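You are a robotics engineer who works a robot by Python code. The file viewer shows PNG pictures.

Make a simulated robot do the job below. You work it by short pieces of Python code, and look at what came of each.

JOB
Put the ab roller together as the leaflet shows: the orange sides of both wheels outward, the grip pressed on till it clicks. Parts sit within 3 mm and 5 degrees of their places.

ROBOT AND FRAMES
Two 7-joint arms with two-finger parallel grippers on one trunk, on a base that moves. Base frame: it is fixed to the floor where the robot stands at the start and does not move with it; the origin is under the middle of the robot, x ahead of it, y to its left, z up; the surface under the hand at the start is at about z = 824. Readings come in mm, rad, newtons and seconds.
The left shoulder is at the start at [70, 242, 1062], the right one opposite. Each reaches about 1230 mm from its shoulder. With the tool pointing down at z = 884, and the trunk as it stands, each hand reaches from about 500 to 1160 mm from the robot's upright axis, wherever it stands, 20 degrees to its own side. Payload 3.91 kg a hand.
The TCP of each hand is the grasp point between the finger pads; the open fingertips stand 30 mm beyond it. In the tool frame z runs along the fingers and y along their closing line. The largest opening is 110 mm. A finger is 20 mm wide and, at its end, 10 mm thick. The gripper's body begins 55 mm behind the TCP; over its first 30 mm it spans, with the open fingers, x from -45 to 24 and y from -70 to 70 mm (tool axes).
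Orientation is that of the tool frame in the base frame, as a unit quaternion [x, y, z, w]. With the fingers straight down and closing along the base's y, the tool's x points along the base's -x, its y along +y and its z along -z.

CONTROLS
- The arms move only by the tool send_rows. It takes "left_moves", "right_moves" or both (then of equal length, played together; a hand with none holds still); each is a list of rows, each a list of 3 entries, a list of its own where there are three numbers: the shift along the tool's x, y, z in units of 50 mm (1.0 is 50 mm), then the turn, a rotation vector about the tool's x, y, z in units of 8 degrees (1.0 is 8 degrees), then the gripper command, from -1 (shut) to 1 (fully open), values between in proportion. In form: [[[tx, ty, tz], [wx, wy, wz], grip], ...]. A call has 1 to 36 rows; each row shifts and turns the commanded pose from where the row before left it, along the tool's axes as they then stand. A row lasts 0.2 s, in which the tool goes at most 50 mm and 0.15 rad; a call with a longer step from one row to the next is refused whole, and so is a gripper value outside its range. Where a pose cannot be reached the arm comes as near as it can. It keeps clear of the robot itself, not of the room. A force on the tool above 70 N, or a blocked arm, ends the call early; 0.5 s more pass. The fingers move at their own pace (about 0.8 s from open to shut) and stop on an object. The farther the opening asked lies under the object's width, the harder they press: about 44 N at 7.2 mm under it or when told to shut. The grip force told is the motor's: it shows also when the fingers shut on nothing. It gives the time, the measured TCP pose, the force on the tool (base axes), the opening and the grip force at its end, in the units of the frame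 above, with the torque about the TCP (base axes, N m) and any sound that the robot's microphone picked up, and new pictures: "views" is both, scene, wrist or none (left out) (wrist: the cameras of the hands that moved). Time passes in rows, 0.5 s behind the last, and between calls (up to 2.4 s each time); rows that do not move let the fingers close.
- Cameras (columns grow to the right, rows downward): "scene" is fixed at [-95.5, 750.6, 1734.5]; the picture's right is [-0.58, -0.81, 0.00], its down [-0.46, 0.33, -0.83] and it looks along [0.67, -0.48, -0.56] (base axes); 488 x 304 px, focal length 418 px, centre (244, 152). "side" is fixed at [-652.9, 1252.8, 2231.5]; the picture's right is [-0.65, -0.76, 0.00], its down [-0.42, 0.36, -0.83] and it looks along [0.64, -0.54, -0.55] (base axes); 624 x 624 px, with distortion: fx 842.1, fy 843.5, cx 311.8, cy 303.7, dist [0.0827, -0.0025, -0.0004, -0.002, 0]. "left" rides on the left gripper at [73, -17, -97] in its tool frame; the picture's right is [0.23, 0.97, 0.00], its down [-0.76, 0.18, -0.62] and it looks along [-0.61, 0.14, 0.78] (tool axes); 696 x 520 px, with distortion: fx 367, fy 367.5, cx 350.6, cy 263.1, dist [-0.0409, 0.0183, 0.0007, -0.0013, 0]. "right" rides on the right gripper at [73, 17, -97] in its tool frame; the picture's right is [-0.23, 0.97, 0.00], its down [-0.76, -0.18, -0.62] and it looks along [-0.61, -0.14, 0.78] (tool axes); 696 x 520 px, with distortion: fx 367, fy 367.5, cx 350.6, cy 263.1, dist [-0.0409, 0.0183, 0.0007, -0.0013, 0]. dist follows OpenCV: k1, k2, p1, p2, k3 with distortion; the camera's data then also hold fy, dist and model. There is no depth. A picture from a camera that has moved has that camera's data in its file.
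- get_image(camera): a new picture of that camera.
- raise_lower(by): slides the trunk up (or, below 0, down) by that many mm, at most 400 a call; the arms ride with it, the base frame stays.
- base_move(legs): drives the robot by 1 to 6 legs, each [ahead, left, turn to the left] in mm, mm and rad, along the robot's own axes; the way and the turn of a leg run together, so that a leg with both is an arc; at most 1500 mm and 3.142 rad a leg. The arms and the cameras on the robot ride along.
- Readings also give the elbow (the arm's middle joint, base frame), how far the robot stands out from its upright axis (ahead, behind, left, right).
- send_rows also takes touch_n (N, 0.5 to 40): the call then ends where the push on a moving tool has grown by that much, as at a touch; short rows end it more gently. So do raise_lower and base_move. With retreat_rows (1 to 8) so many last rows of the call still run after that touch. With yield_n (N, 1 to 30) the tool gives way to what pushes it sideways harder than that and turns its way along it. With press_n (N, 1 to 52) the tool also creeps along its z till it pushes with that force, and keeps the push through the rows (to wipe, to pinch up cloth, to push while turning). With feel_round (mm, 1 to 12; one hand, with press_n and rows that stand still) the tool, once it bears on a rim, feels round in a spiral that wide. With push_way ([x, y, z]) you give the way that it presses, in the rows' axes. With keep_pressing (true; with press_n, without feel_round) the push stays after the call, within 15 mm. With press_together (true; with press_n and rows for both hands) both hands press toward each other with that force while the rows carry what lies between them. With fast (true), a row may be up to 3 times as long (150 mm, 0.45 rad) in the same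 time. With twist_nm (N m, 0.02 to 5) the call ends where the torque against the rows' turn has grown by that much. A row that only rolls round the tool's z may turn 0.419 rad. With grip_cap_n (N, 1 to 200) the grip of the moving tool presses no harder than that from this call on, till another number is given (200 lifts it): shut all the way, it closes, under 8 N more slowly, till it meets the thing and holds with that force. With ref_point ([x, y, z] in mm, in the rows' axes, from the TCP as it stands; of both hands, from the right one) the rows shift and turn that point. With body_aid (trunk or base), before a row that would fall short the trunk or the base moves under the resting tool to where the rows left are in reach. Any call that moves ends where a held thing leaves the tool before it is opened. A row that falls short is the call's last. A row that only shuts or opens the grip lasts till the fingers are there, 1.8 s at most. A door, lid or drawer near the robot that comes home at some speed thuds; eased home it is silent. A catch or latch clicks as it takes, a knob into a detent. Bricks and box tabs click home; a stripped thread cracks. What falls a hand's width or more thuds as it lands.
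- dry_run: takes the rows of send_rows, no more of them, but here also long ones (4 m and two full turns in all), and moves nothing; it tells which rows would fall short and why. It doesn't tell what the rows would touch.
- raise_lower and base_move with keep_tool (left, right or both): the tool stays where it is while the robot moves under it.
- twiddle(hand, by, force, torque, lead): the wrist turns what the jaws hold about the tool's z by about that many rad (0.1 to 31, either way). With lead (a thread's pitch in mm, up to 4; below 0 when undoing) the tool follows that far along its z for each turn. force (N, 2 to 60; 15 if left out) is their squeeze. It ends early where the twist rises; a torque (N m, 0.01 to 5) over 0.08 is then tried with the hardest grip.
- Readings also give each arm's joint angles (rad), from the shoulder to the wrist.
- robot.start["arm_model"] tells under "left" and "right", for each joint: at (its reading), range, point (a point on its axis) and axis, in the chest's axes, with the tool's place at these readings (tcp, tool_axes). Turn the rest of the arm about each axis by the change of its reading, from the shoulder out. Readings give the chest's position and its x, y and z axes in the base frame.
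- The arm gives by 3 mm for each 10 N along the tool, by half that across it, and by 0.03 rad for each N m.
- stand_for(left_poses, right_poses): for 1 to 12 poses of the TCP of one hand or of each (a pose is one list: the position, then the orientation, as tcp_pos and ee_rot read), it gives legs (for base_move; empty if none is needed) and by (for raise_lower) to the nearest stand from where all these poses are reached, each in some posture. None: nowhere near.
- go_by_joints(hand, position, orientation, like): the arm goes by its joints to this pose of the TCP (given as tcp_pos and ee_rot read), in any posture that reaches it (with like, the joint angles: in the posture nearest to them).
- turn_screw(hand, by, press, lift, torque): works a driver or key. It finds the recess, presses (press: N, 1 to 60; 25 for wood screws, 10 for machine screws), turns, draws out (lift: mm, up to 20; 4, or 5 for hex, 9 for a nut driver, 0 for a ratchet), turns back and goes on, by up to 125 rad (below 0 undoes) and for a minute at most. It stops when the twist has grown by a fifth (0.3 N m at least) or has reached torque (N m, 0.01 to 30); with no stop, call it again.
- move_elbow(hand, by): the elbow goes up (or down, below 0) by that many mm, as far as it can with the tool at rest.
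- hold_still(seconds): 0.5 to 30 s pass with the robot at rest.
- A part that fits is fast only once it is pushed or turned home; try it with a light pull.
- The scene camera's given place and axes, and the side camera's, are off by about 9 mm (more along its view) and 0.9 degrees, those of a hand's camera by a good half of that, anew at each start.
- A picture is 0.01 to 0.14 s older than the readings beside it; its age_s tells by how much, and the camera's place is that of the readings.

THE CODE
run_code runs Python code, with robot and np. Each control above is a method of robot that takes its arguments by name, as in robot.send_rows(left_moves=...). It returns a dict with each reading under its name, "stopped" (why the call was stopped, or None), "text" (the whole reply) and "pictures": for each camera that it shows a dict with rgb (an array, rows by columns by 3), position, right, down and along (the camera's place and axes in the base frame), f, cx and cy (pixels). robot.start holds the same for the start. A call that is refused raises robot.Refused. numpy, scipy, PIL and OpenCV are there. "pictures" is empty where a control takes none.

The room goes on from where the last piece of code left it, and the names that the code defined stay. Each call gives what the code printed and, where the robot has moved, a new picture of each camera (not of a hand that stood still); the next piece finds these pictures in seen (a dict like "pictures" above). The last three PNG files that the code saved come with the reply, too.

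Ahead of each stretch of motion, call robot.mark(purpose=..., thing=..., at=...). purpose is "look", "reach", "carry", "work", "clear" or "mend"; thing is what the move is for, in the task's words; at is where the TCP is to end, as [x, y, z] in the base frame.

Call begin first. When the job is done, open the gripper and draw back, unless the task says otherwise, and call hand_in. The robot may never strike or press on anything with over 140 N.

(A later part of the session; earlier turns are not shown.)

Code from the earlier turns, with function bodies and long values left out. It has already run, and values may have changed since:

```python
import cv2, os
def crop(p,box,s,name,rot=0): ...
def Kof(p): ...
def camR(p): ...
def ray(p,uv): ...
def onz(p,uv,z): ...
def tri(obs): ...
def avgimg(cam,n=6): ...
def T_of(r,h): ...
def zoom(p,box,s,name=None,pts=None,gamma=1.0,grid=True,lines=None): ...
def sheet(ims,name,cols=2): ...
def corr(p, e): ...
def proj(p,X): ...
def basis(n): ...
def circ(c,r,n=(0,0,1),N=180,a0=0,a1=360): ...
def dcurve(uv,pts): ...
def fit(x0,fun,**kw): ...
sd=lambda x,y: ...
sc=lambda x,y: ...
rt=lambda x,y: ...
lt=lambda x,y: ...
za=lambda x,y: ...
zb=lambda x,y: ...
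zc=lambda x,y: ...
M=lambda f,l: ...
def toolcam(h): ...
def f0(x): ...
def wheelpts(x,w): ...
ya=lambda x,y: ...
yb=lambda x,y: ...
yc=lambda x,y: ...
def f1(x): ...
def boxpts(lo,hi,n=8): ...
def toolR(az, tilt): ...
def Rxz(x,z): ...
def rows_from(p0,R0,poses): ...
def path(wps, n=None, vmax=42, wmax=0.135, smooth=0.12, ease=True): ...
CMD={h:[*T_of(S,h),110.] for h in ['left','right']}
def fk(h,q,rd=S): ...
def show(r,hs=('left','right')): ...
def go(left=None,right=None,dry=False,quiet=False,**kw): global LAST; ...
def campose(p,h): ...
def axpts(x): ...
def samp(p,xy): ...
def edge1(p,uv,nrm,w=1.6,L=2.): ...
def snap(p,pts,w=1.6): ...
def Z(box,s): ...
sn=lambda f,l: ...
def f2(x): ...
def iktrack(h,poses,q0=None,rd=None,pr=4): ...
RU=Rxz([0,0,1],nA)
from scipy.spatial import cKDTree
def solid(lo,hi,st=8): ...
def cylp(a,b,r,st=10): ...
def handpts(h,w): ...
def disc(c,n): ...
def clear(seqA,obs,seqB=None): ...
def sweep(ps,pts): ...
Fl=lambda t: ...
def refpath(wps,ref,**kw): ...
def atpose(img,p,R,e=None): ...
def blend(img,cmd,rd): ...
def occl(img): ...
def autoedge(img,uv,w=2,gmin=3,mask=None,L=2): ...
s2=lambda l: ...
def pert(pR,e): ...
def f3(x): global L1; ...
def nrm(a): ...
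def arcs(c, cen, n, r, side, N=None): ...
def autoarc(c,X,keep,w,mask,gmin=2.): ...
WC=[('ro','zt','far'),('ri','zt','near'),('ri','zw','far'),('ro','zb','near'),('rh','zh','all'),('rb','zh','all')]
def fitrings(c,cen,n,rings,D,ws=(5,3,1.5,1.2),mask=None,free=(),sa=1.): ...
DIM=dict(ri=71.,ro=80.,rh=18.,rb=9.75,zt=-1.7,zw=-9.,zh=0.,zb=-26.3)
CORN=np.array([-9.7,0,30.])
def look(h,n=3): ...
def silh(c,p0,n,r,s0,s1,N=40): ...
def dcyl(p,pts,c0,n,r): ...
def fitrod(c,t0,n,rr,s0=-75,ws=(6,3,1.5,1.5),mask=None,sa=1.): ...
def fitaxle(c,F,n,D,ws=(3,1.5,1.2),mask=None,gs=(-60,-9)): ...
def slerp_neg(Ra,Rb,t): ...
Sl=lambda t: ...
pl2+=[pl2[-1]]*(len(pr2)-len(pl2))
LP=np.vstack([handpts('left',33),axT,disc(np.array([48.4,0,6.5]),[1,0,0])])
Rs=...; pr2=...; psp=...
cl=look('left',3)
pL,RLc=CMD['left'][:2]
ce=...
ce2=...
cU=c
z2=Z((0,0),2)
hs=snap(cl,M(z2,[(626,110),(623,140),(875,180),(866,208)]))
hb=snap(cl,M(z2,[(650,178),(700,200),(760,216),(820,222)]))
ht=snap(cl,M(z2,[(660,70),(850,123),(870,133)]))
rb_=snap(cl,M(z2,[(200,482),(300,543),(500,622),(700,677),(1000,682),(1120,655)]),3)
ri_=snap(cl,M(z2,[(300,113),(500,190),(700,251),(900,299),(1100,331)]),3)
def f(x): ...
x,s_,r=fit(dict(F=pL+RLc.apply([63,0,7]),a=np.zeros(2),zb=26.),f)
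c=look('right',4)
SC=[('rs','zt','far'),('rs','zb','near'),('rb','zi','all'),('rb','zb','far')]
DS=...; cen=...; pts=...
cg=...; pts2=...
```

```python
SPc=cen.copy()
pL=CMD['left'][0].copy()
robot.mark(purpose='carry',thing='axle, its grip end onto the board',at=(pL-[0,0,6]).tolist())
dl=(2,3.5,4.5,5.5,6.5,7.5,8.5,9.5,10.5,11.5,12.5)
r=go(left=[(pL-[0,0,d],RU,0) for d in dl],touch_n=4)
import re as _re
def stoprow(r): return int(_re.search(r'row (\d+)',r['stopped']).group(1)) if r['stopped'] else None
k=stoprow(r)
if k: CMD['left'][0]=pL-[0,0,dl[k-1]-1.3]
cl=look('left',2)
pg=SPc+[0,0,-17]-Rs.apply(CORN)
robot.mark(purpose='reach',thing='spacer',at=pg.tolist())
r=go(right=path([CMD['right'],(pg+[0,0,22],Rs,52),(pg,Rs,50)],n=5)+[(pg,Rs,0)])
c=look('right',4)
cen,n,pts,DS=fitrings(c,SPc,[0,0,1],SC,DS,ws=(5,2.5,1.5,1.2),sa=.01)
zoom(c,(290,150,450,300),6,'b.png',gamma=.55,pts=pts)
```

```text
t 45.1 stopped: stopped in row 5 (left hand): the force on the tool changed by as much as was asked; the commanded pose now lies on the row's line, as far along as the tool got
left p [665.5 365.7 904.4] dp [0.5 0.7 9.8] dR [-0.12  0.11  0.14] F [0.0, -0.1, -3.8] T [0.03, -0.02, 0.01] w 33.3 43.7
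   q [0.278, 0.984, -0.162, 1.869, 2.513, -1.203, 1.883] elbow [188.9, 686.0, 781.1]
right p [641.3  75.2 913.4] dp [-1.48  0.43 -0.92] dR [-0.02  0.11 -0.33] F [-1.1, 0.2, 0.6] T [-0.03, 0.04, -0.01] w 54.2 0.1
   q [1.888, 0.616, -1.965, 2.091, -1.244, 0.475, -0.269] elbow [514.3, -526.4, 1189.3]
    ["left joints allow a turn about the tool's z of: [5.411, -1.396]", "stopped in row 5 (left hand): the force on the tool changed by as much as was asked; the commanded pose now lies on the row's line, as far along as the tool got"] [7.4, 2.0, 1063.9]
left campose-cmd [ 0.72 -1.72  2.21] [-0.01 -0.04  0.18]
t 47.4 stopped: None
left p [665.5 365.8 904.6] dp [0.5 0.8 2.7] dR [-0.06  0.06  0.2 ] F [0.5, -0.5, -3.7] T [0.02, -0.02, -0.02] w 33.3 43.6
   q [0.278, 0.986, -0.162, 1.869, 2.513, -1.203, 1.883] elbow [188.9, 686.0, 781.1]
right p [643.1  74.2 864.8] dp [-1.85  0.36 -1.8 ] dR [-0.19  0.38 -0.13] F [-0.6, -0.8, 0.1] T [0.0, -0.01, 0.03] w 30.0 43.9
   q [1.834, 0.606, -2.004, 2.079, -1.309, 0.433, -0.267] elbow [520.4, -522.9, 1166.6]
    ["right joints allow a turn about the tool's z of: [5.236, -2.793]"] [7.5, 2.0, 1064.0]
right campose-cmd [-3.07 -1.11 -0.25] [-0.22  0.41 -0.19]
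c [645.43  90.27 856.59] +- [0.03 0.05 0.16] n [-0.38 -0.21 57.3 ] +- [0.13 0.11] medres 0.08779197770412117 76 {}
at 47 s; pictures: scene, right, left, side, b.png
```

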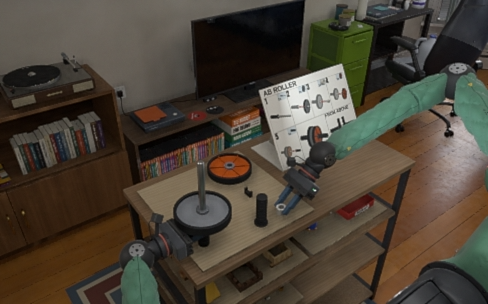

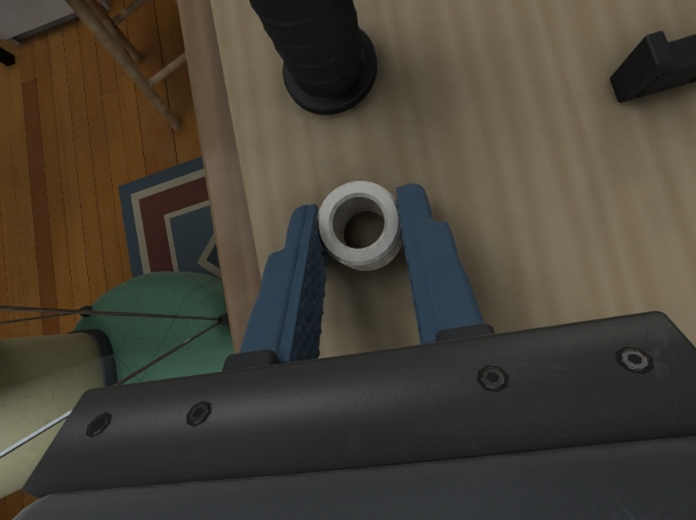

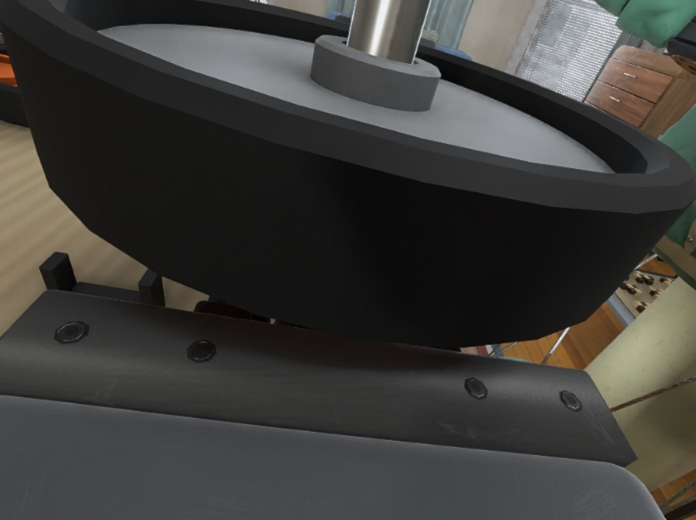

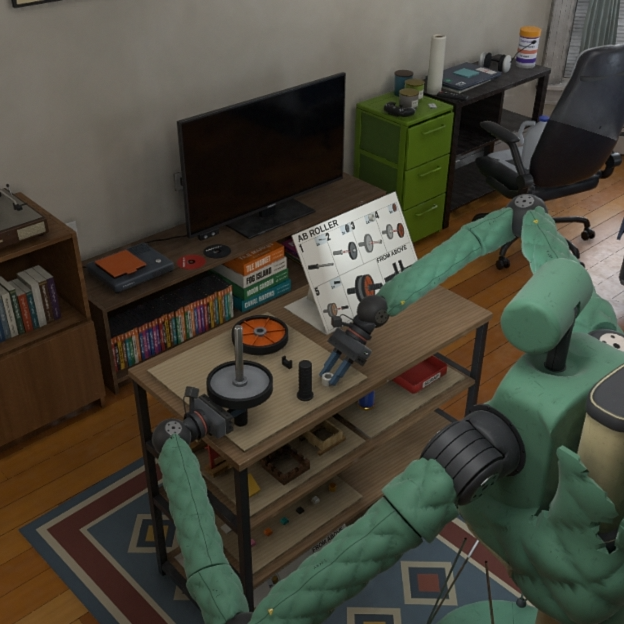

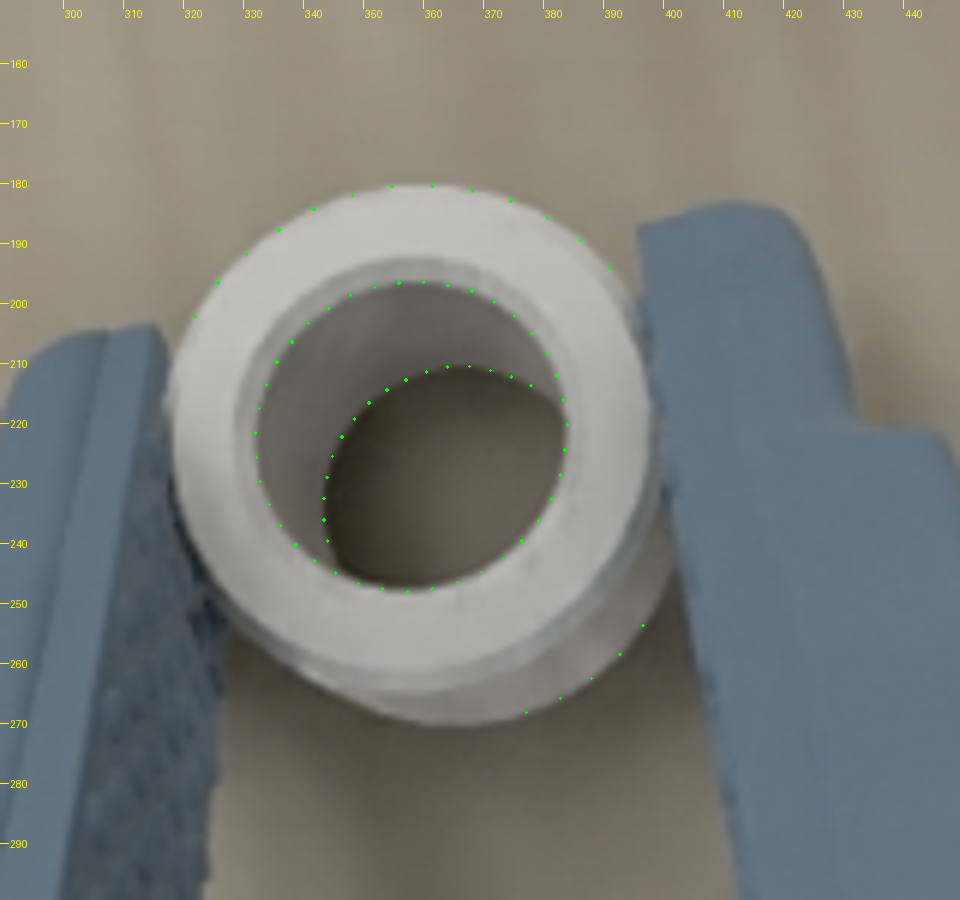

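```python
pR=CMD['right'][0].copy()
ST=Rs.inv().apply(cen-pR);SN=Rs.inv().apply(n);SB=ST-SN*22.5
tip2=np.array([668.5,355,1116.])
pa=tip2+[0,-44,16]-Rs.apply(SB)
robot.mark(purpose='carry',thing='spacer onto the axle',at=(tip2+[0,0,-151]-Rs.apply(SB)).tolist())
ps=path([CMD['right'],(pR+[0,0,130],Rs,0),(pa+[-5,-70,5],Rs,0),(pa,Rs,0)],n=14)
print(clear(sweep(ps,np.vstack([handpts('right',30),cylp(SB,ST,16)])),['leaf','grip'],sweep([CMD['left']]*99,LP)))
r=go(right=ps)
c=look('right',5)
zoom(c,(270,90,440,290),6,'b.png',gamma=.7,pts=proj(c,circ(tip2,9.3,N=20)))
```

```text
{'leaf': (132, 0), 'grip': (38, 3), 'other': (29, 13)}
t 50.6 stopped: None
left p [665.2 365.2 904.3] dp [0.2 0.2 2.4] dR [-0.17  0.05  0.08] F [0.3, 0.3, -1.5] T [0.03, 0.01, -0.01] w 33.3 44.4
   q [0.279, 0.984, -0.164, 1.873, 2.512, -1.199, 1.885] elbow [188.9, 686.0, 781.1]
right p [ 666.6  295.9 1162.5] dp [-1.27  1.41 -2.01] dR [ 0.06  0.27 -0.09] F [-0.3, -0.6, 0.4] T [0.03, 0.0, 0.0] w 30.0 43.9
   q [2.066, 0.236, -1.702, 1.696, -0.965, 0.709, -0.183] elbow [540.8, -334.5, 1310.1]
    ["right joints allow a turn about the tool's z of: [4.538, -2.967]"] [8.6, 3.5, 1065.1]
right campose-cmd [ 0.4   1.   -1.46] [-0.11  0.28 -0.21]
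at 51 s; pictures: scene, right, left, side, b.png
```

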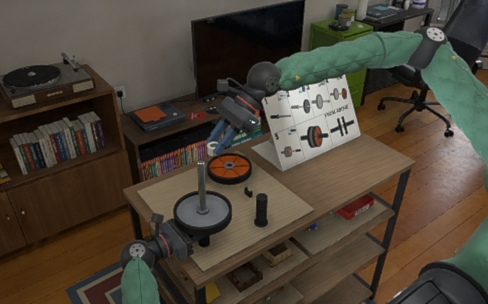

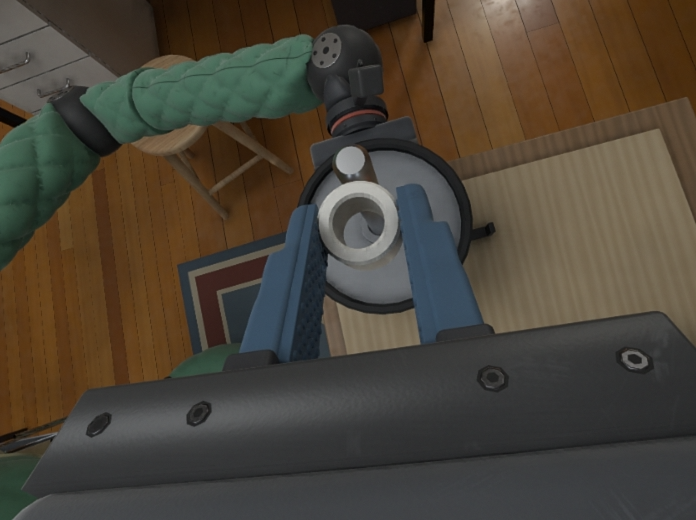

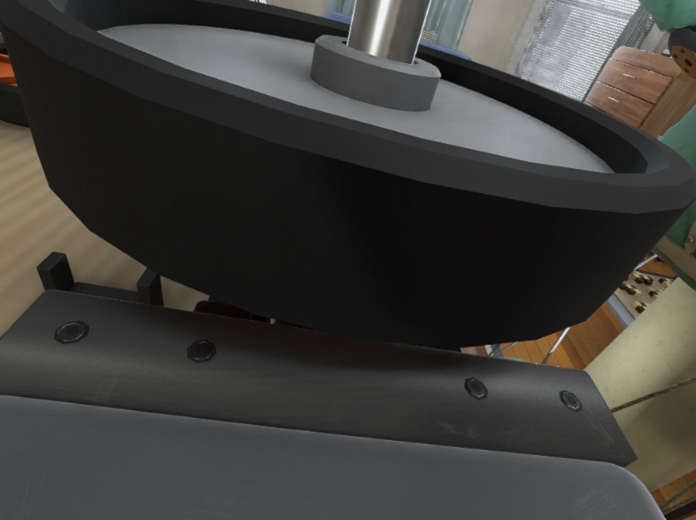

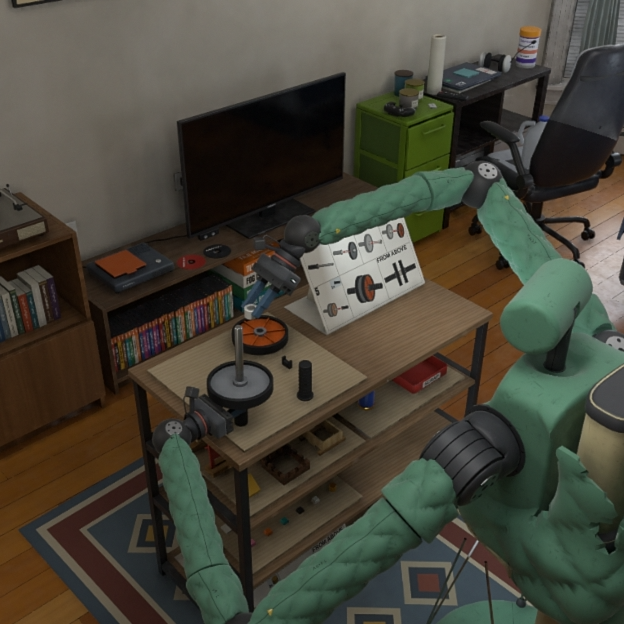

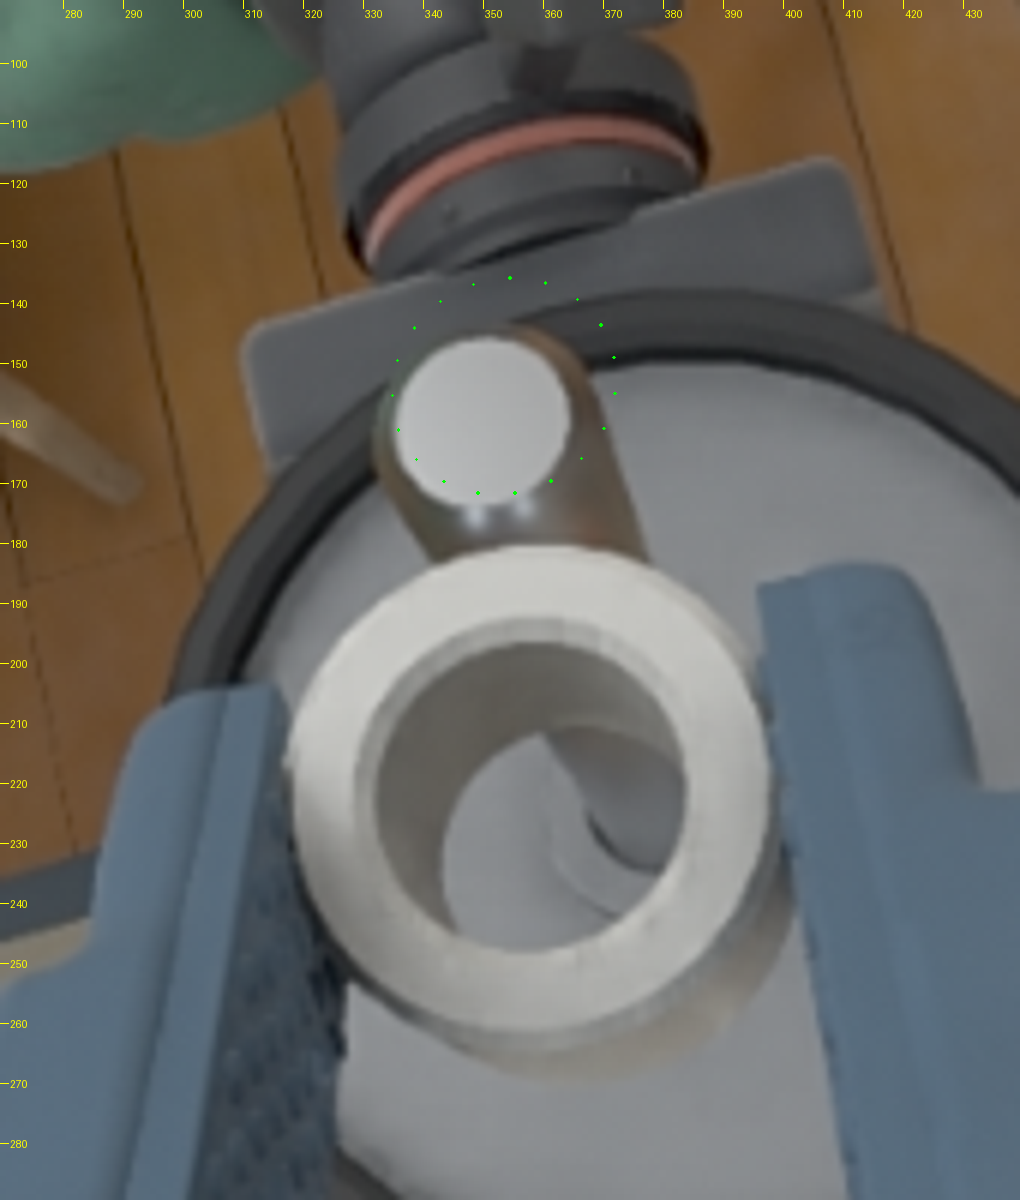

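```python
nomask=np.zeros((520,696),bool)
def fittip(c,uv,z,r0=7.3,mask=nomask,ws=(3,1.5,1.2)):
    t=onz(c,uv,z)
    for w in ws:
        e=autoarc(c,*arcs(c,t,np.array([0,0,1.]),r0,'all',60),w,mask,5)
        x,s_,r=fit(dict(xy=t[:2],r=r0),lambda x:[dcurve(proj(c,circ([*x['xy'],z],x['r'])),e)/.25],loss='cauchy');t=np.array([*x['xy'],z]);r0=x['r']
    print('tip',t,'r',r0,len(e),np.median(abs(r.fun))*.25);return t,r0,e
m=occl(c);mm=m.astype(np.uint8);cv2.circle(mm,(358,224),48,1,-1);cv2.circle(mm,(351,162),24,1,-1)
w1,n1,pts,_=fitrings(c,[667,352,965],[0,0,1],[('ro','zt','far'),('ri','zt','near'),('ri','zw','far'),('ro','zt','near')],DIM,ws=(6,3,1.5,1.2),mask=mm>0,sa=.02)
for z in (1112,1116,1120): t_,r_,e=fittip(c,(350,159.5),z)
zoom(c,(280,120,490,330),5,'b.png',gamma=.7,pts=np.vstack([pts,e]))
cS1=c
```

```text
c [666.59 354.86 966.2 ] +- [0.19 0.31 0.38] n [-0.06 -1.73 57.27] +- [0.37 0.63] medres 0.09507074106816357 96 {}
tip [ 665.75  354.14 1112.  ] r 7.378702022628231 60 0.07498313119521122
tip [ 666.15  352.35 1116.  ] r 7.209263983249844 60 0.0831870277951867
tip [ 666.54  350.56 1120.  ] r 7.0410287961858655 60 0.07970256372726689
at 51 s; pictures: b.png
```

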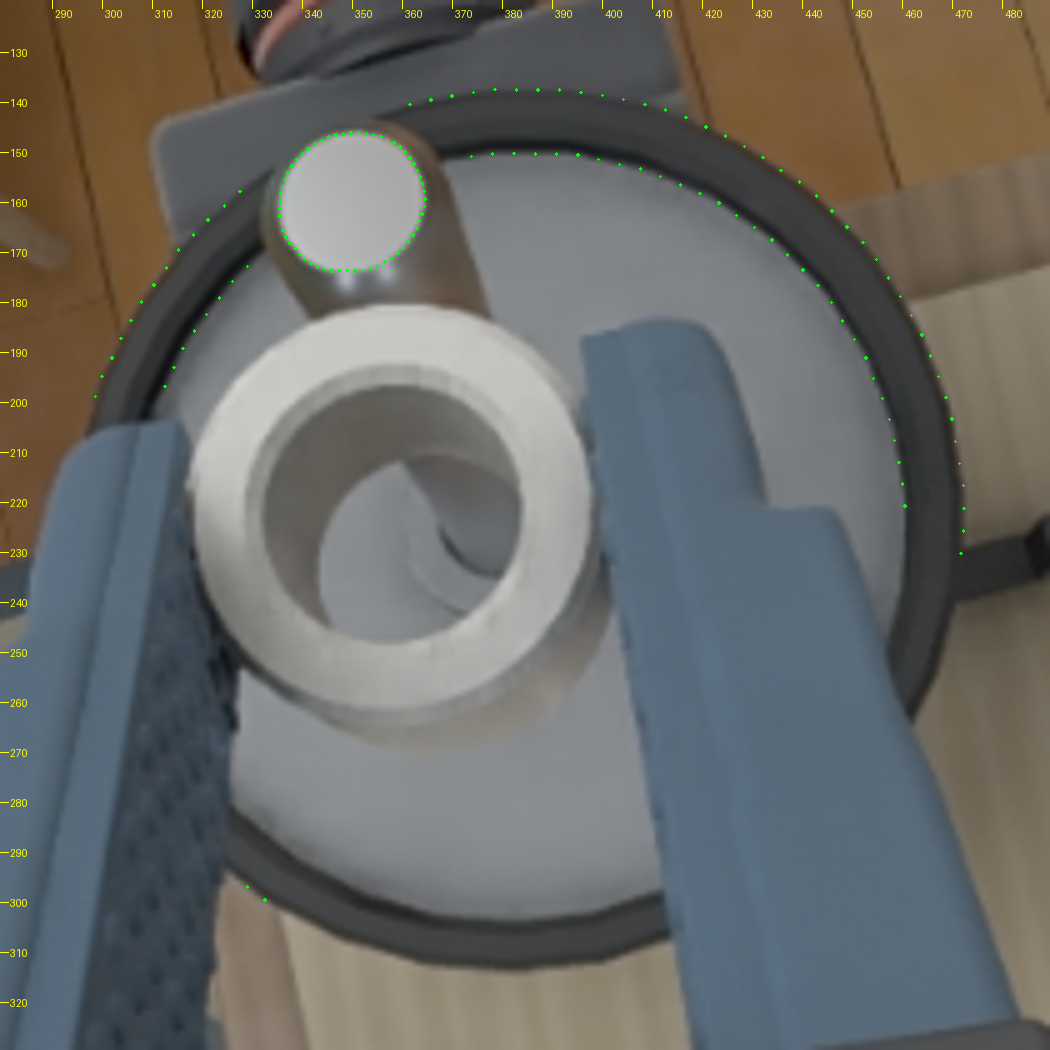

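```python
offS=Rs.apply(SB)
r=go(right=path([CMD['right'],(np.array([666.2,352.8,1123.5])-offS,Rs,0)],n=4))
c=look('right',5)
zoom(c,(310,170,410,280),9,'b.png',gamma=.7,pts=proj(c,circ([666.15,352.35,1116],7.21,N=24)))
```

```text
t 51.7 stopped: None
left p [665.2 365.2 904.3] dp [0.2 0.2 2.4] dR [-0.11 -0.    0.25] F [0.1, 0.0, -2.4] T [0.03, 0.0, 0.01] w 33.3 44.0
   q [0.279, 0.984, -0.164, 1.873, 2.512, -1.199, 1.885] elbow [188.9, 686.0, 781.1]
right p [ 667.1  335.8 1154.4] dp [ 1.53 -0.49 -1.61] dR [ 0.06  0.18 -0.3 ] F [0.0, 0.1, -0.5] T [-0.01, 0.01, -0.01] w 30.0 44.2
   q [2.058, 0.164, -1.705, 1.642, -0.977, 0.693, -0.164] elbow [548.9, -292.3, 1311.4]
    ["right joints allow a turn about the tool's z of: [4.538, -2.967]"] [8.5, 3.6, 1065.1]
right campose-cmd [ 1.1  -0.08 -0.54] [-0.08  0.3  -0.09]
at 52 s; pictures: scene, right, left, side, b.png
```

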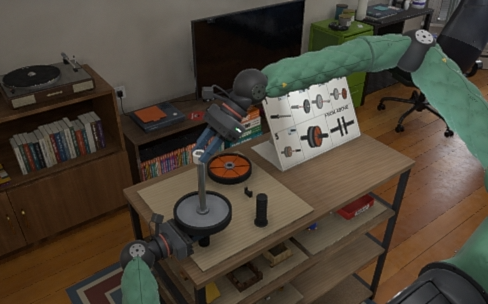

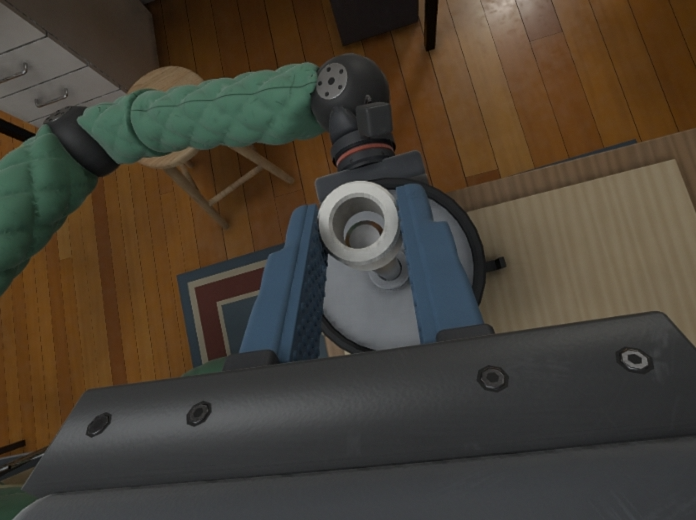

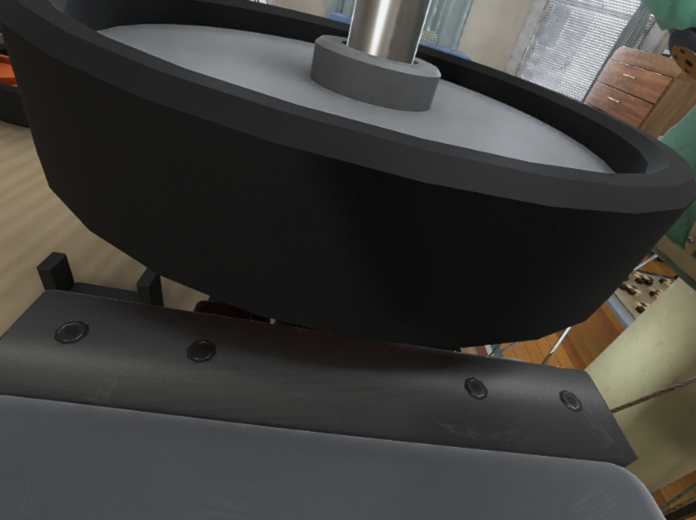

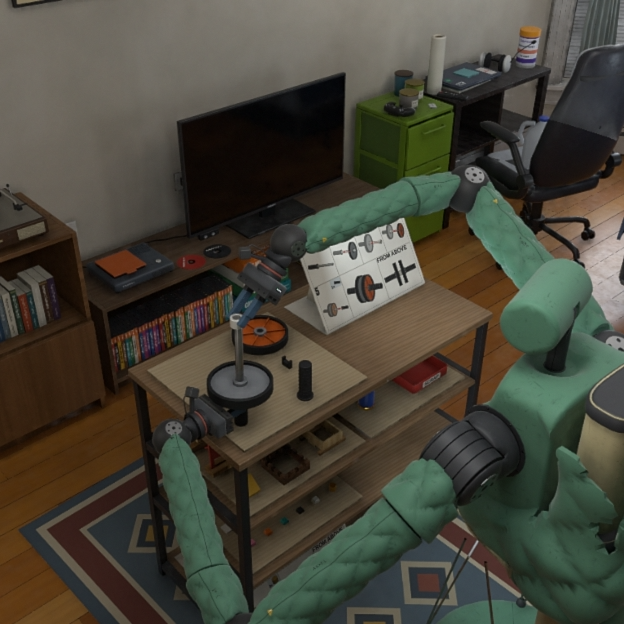

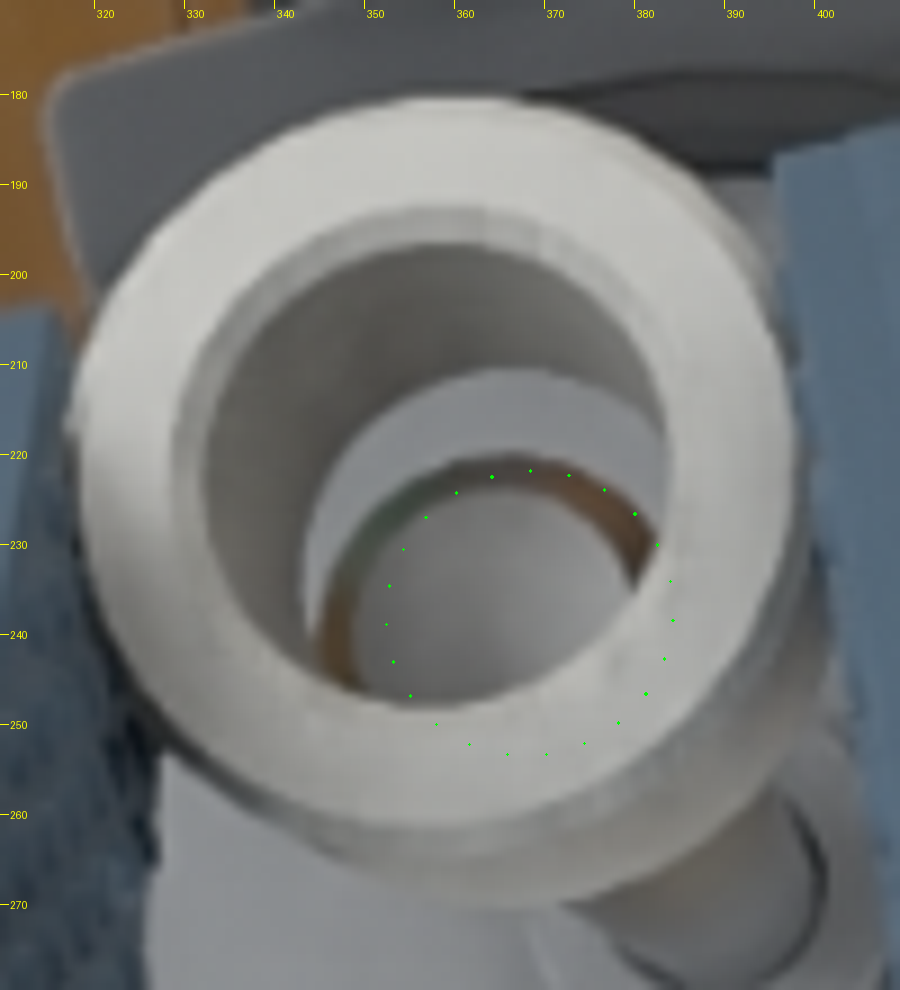

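```python
mm=np.ones((520,696),np.uint8);cv2.circle(mm,(358,222),23,0,-1)
t_,r_,e=fittip(c,(364.5,239.5),1116,7.2,mm>0,ws=(1.5,1.2))
tip2=t_.copy()
wp=[(tip2[0],tip2[1],z) for z in (1120,1117,1114,1111,1107,1100,1090)]
r=go(right=[(np.array(w)-offS,Rs,0) for w in wp],touch_n=4)
c=look('right',3)
zoom(c,(310,170,410,280),8,'b.png',gamma=.7)
```

```text
tip [ 664.29  351.83 1116.  ] r 7.125838029225046 29 0.07409890764742888
t 53.8 stopped: None
left p [666.  365.1 903.5] dp [1.  0.1 1.6] dR [-0.11 -0.23  0.25] F [-1.1, -0.1, -2.6] T [0.01, -0.14, -0.04] w 33.3 43.8
   q [0.279, 0.983, -0.162, 1.873, 2.512, -1.201, 1.88] elbow [187.7, 690.2, 779.5]
right p [ 662.4  335.7 1122. ] dp [-1.25  0.38 -0.51] dR [-0.05  0.23 -0.19] F [0.9, -0.1, -0.3] T [0.01, -0.03, 0.01] w 30.0 44.3
   q [2.051, 0.162, -1.747, 1.676, -0.998, 0.637, -0.154] elbow [552.0, -295.6, 1303.9]
    ["right joints allow a turn about the tool's z of: [4.538, -2.967]"] [6.9, 3.9, 1063.3]
right campose-cmd [-1.33  0.63  0.83] [-0.07  0.2  -0.2 ]
at 54 s; pictures: scene, right, left, side, b.png
```

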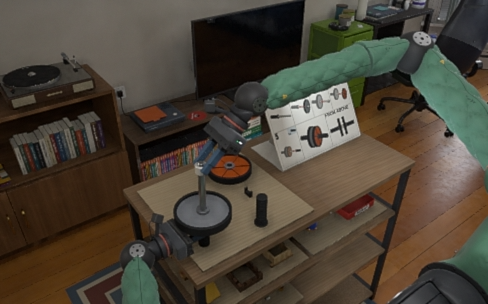

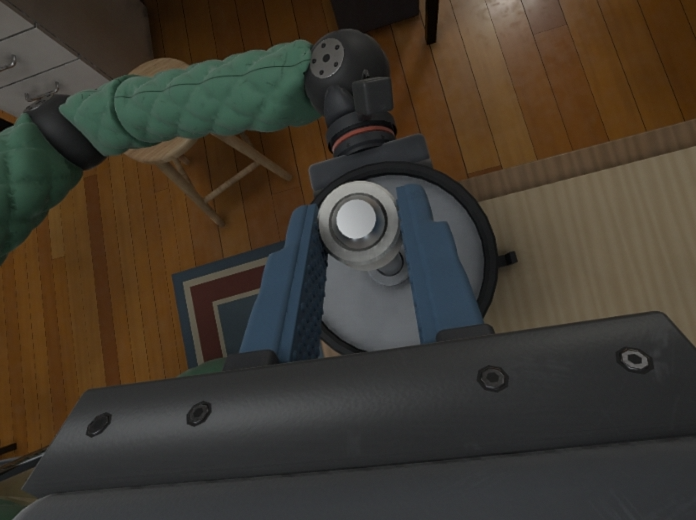

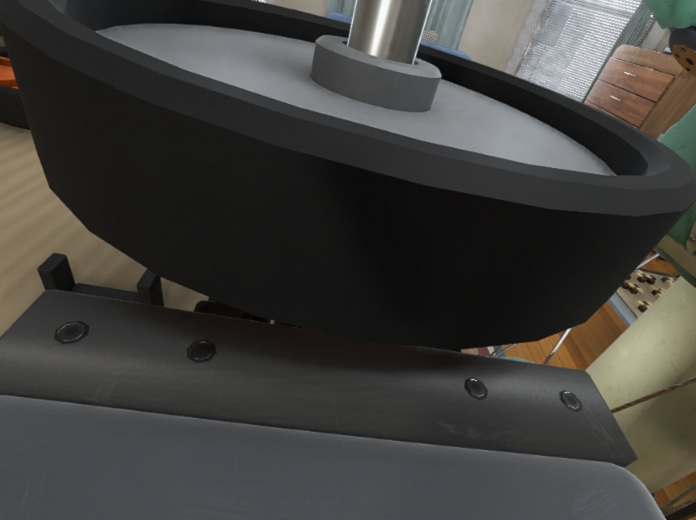

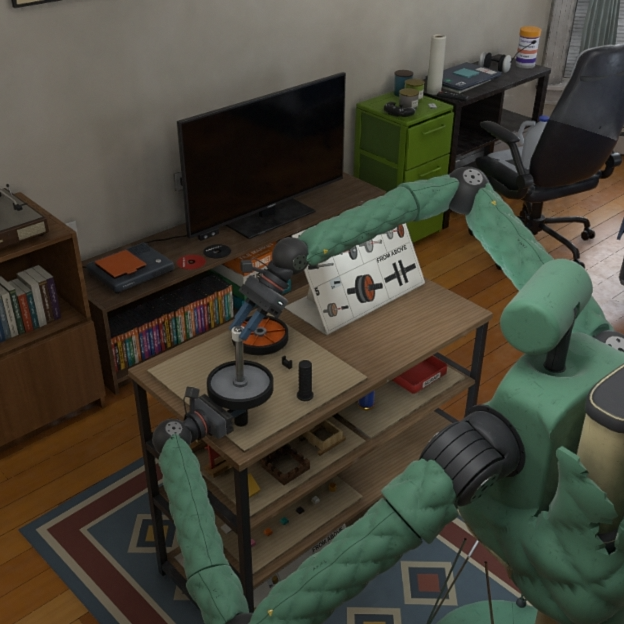

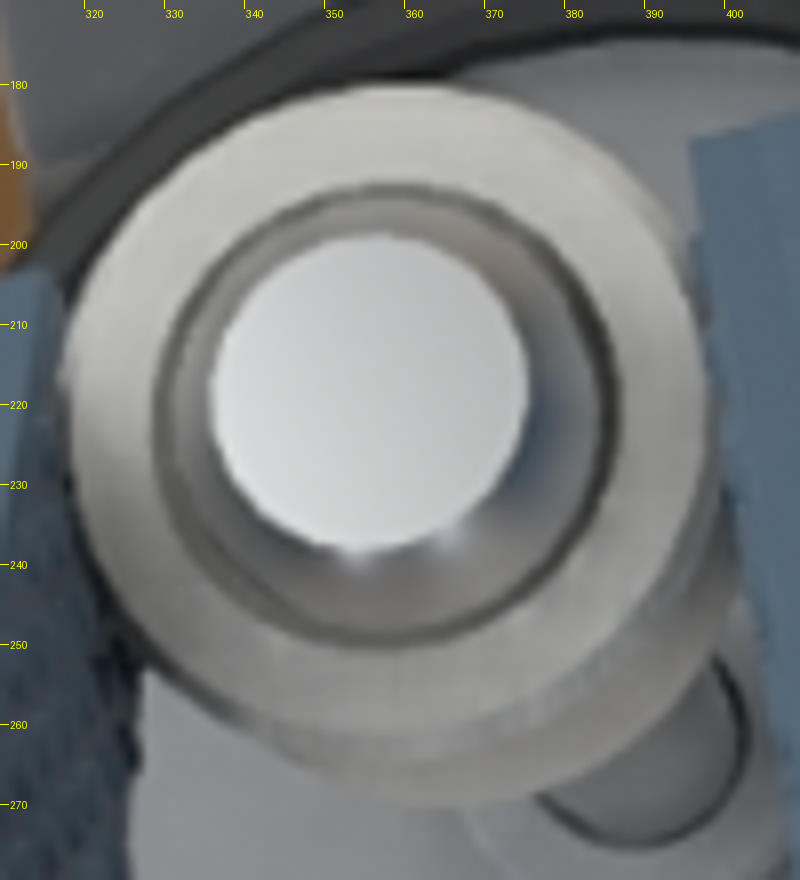

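```python
zs=[1083,1060,1035,1010,985,973,969,967,965.5,964,962.5]
wp=[np.array([np.interp(z,[966,1083],[666.2,665.5]),np.interp(z,[966,1083],[354.2,352.2]),z]) for z in zs]
ps=[(w-offS,Rs,0) for w in wp]
r=go(right=ps,touch_n=5)
k=stoprow(r);print(k)
cl=look('left',2);c=look('right',2)
```

```text
t 59.7 stopped: stopped in row 10 (right hand): the force on the tool changed by as much as was asked; the commanded pose now lies on the row's line, as far along as the tool got
left p [665.9 365.2 905.1] dp [0.9 0.2 3.2] dR [-0.23 -0.    0.14] F [0.0, -0.5, -4.9] T [0.05, 0.0, 0.01] w 33.3 44.4
   q [0.279, 0.983, -0.164, 1.873, 2.512, -1.201, 1.883] elbow [187.7, 690.2, 779.5]
right p [665.1 339.  999.8] dp [-0.47  1.31  4.79] dR [ 0.17  0.22 -0.19] F [0.1, 0.5, 1.7] T [0.06, -0.02, 0.04] w 30.0 44.3
   q [1.974, 0.134, -1.876, 1.726, -1.112, 0.476, -0.119] elbow [571.5, -280.9, 1262.7]
    ["right joints allow a turn about the tool's z of: [4.712, -2.967]", "stopped in row 10 (right hand): the force on the tool changed by as much as was asked; the commanded pose now lies on the row's line, as far along as the tool got"] [7.1, 3.9, 1063.6]
10
left campose-cmd [ 0.91 -1.5   1.48] [ 0.01 -0.03  0.18]
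right campose-cmd [-0.1   0.26  6.07] [ 0.02  0.23 -0.24]
at 60 s; pictures: scene, right, left, side
```

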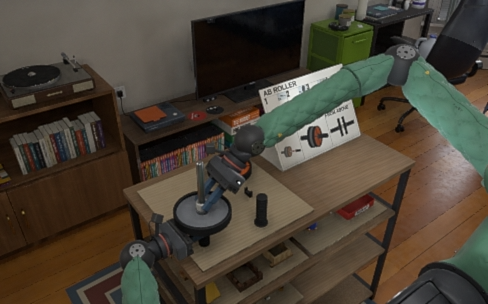

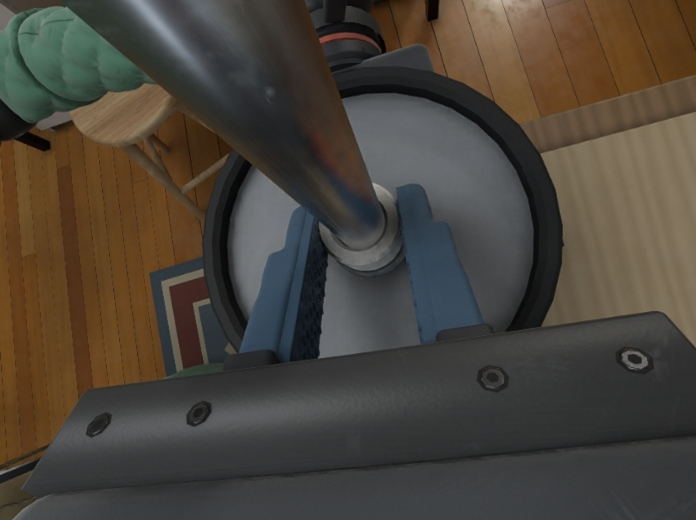

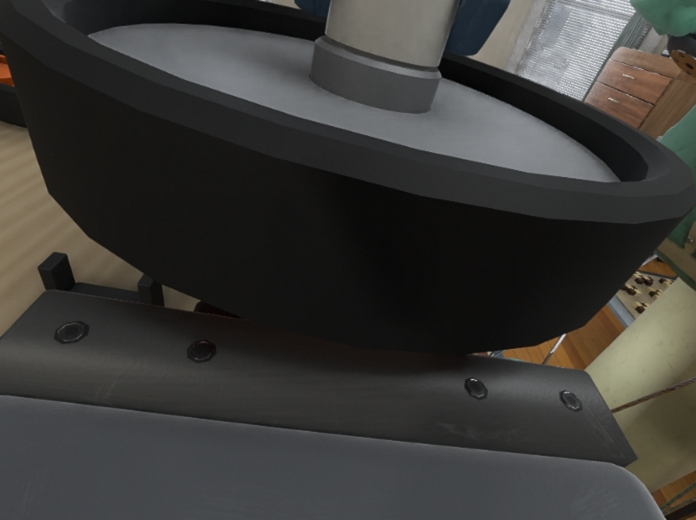

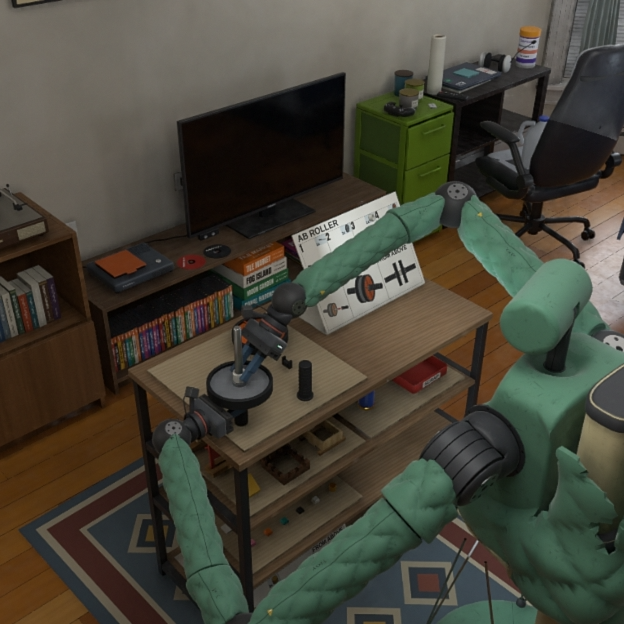

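```python
CMD['right'][0]=CMD['right'][0]+[0,0,4.5]
pR=CMD['right'][0].copy()
Rw2=toolR(1.7,40);hw2=np.array([1,.03,0]);W2=np.array([916.5,106.5,860.])
ppre=W2+[0,0,14]-Rw2.apply(CORN)
ps=[(pR,Rs,54)]+path([(pR,Rs,54),(pR+[0,-60,45],Rs,54),(np.array([800,170,1010]),toolR(35,42),54),(ppre+[0,0,50],Rw2,52),(ppre,Rw2,50)],n=20,smooth=.08)
axT=np.vstack([cylp([-71,0,10.5],[33,0,10.5],17.5),cylp([27,0,10.5],[33,0,10.5],22),cylp([33,0,10.5],[213,0,10.5],9.5)])
LP=np.vstack([handpts('left',33),axT,disc(np.array([47.4,0,10.5]),[1,0,0]),cylp([62,0,10.5],[85,0,10.5],16)])
sw=[p+R.apply(handpts('right',g)) for p,R,g in ps]
t=cKDTree(sweep([CMD['left']],LP)[0]);print([round(t.query(a)[0].min()) for a in sw]);cc=clear(sw,['leaf','grip','vb']);print(cc)
q=iktrack('right',ps)
if cc['leaf'][0]>25:
    robot.mark(purpose='reach',thing='second wheel, by its hub',at=(ppre-[0,0,21]).tolist())
    r=go(right=ps)
```

```text
[10, 11, 22, 33, 46, 48, 45, 44, 49, 60, 74, 91, 109, 111, 116, 126, 137, 144, 149, 149, 149]
{'leaf': (78, 19), 'grip': (95, 11), 'vb': (76, 20)}
0 [ 1.95  0.13 -1.86  1.7  -1.1   0.5  -0.15] err 0.0 elbow [ 573. -277. 1253.]
4 [ 2.04  0.25 -1.89  1.78 -1.1   0.51 -0.07] err 0.0 elbow [ 549. -338. 1291.]
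8 [ 2.31  0.14 -2.24  1.8  -1.23  0.27  0.48] err 0.0 elbow [ 482. -288. 1407.]
12 [ 2.49 -0.1  -2.57  1.76 -1.32  0.14  1.08] err 0.002 elbow [ 417. -166. 1469.]
16 [ 2.36 -0.09 -2.57  1.63 -1.51  0.44  1.49] err 0.0 elbow [ 467. -172. 1421.]
20 [ 2.23 -0.09 -2.57  1.56 -1.62  0.56  1.67] err 0.0 elbow [ 510. -171. 1367.]
t 64.6 stopped: None
left p [665.4 365.3 905.1] dp [0.4 0.3 3.2] dR [-0.4  -0.06  0.2 ] F [0.5, -1.0, -1.4] T [-0.05, -0.02, 0.03] w 33.3 43.9
   q [0.276, 0.983, -0.161, 1.873, 2.513, -1.199, 1.881] elbow [187.1, 686.3, 779.5]
right p [901.7 107.7 903.4] dp [-2.95  1.55  0.18] dR [ 0.03  0.12 -0.1 ] F [0.2, 0.2, 0.9] T [-0.02, 0.02, -0.05] w 51.0 0.1
   q [2.175, 0.016, -2.428, 1.595, -1.752, 0.7, 1.688] elbow [531.4, -227.2, 1344.9]
    ["right joints allow a turn about the tool's z of: [1.396, -4.538]"] [7.7, 4.0, 1065.4]
at 65 s; pictures: scene, right, left, side
```

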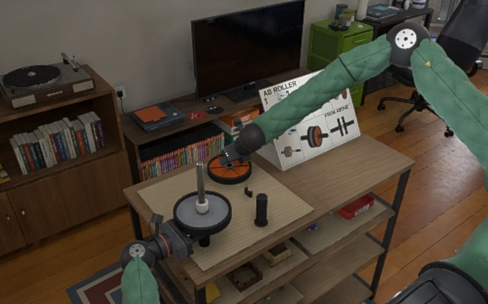

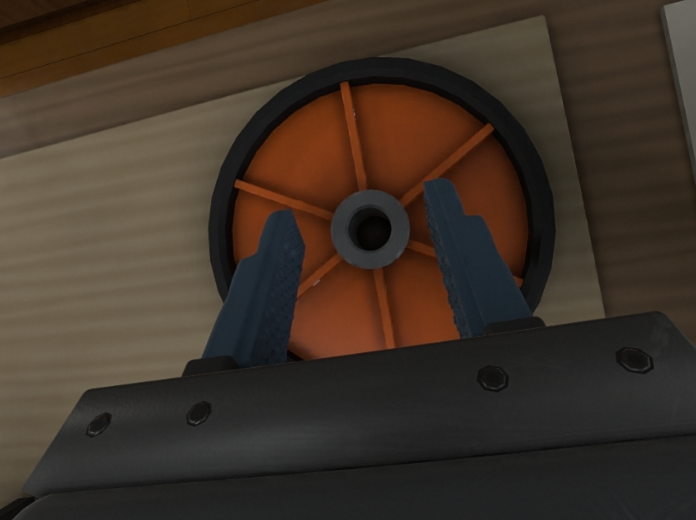

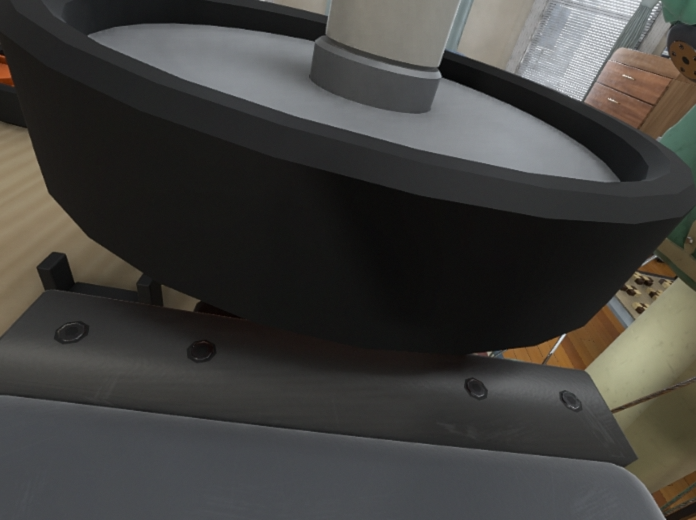

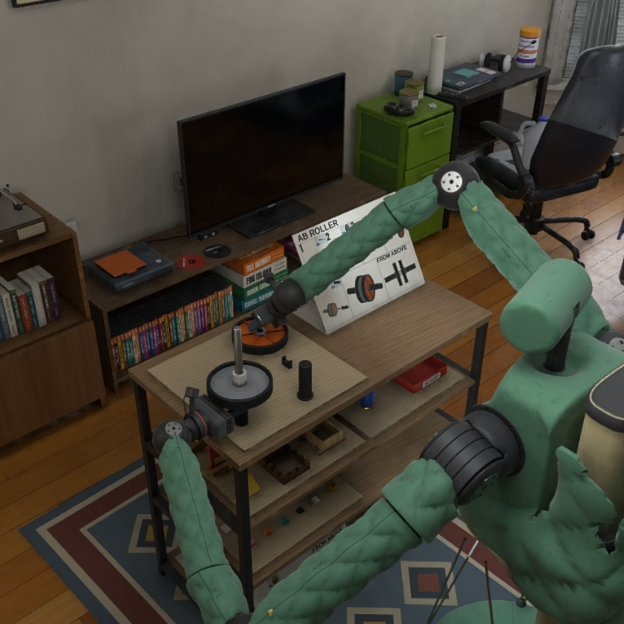

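```python
c=look('right',3)
cen,n,pts,D=fitrings(c,onz(c,(370,229),860),[0,0,1],WC,DIM)
pt=cen+hw2*.2-Rw2.apply(CORN)
dl=(-9,-4,1,4,5.5,6.7,7.7,8.7,9.5,10.3)
r=go(right=[(pt+[0,0,-d],Rw2,50) for d in dl],touch_n=2.5)
k=stoprow(r)
if k: CMD['right'][0]=pt-[0,0,dl[k-1]-2.2]
c=look('right')
cen3,n3,pts,D=fitrings(c,cen,n,WC,DIM)
print('hub top above corner',cen3-(CMD['right'][0]+Rw2.apply(CORN)))
```

```text
right campose-cmd [-4.78 -0.16  0.75] [0.05 0.21 0.02]
c [920.46 105.65 860.3 ] +- [0.02 0.02 0.05] n [-0.46 -0.15 57.3 ] +- [0.05 0.04] medres 0.10975636708719357 229 {}
t 66.9 stopped: stopped in row 9 (right hand): the force on the tool changed by as much as was asked; the commanded pose now lies on the row's line, as far along as the tool got
left p [665.4 365.7 904.3] dp [0.4 0.7 2.4] dR [-0.4   0.05  0.08] F [-1.1, 0.7, -1.5] T [0.04, 0.03, 0.0] w 33.3 44.1
   q [0.278, 0.984, -0.162, 1.873, 2.513, -1.201, 1.883] elbow [187.1, 686.3, 779.5]
right p [906.7 104.1 882.2] dp [-2.12 -1.2   2.98] dR [ 0.03  0.12 -0.1 ] F [-1.6, 1.1, 1.6] T [-0.02, -0.03, -0.01] w 50.7 0.0
   q [2.028, 0.127, -2.253, 1.581, -1.901, 0.864, 1.641] elbow [565.6, -282.0, 1279.2]
    ["right joints allow a turn about the tool's z of: [2.094, -4.712]", "stopped in row 9 (right hand): the force on the tool changed by as much as was asked; the commanded pose now lies on the row's line, as far along as the tool got"] [7.6, 4.0, 1065.1]
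right campose-cmd [-3.9  -0.63  1.53] [0.04 0.33 0.  ]
c [919.44 106.32 859.69] +- [0.02 0.02 0.04] n [-0.44 -0.19 57.3 ] +- [0.05 0.04] medres 0.11921822771965418 227 {}
hub top above corner [-1.23  0.66  6.69]
at 67 s; pictures: scene, right, left, side
```

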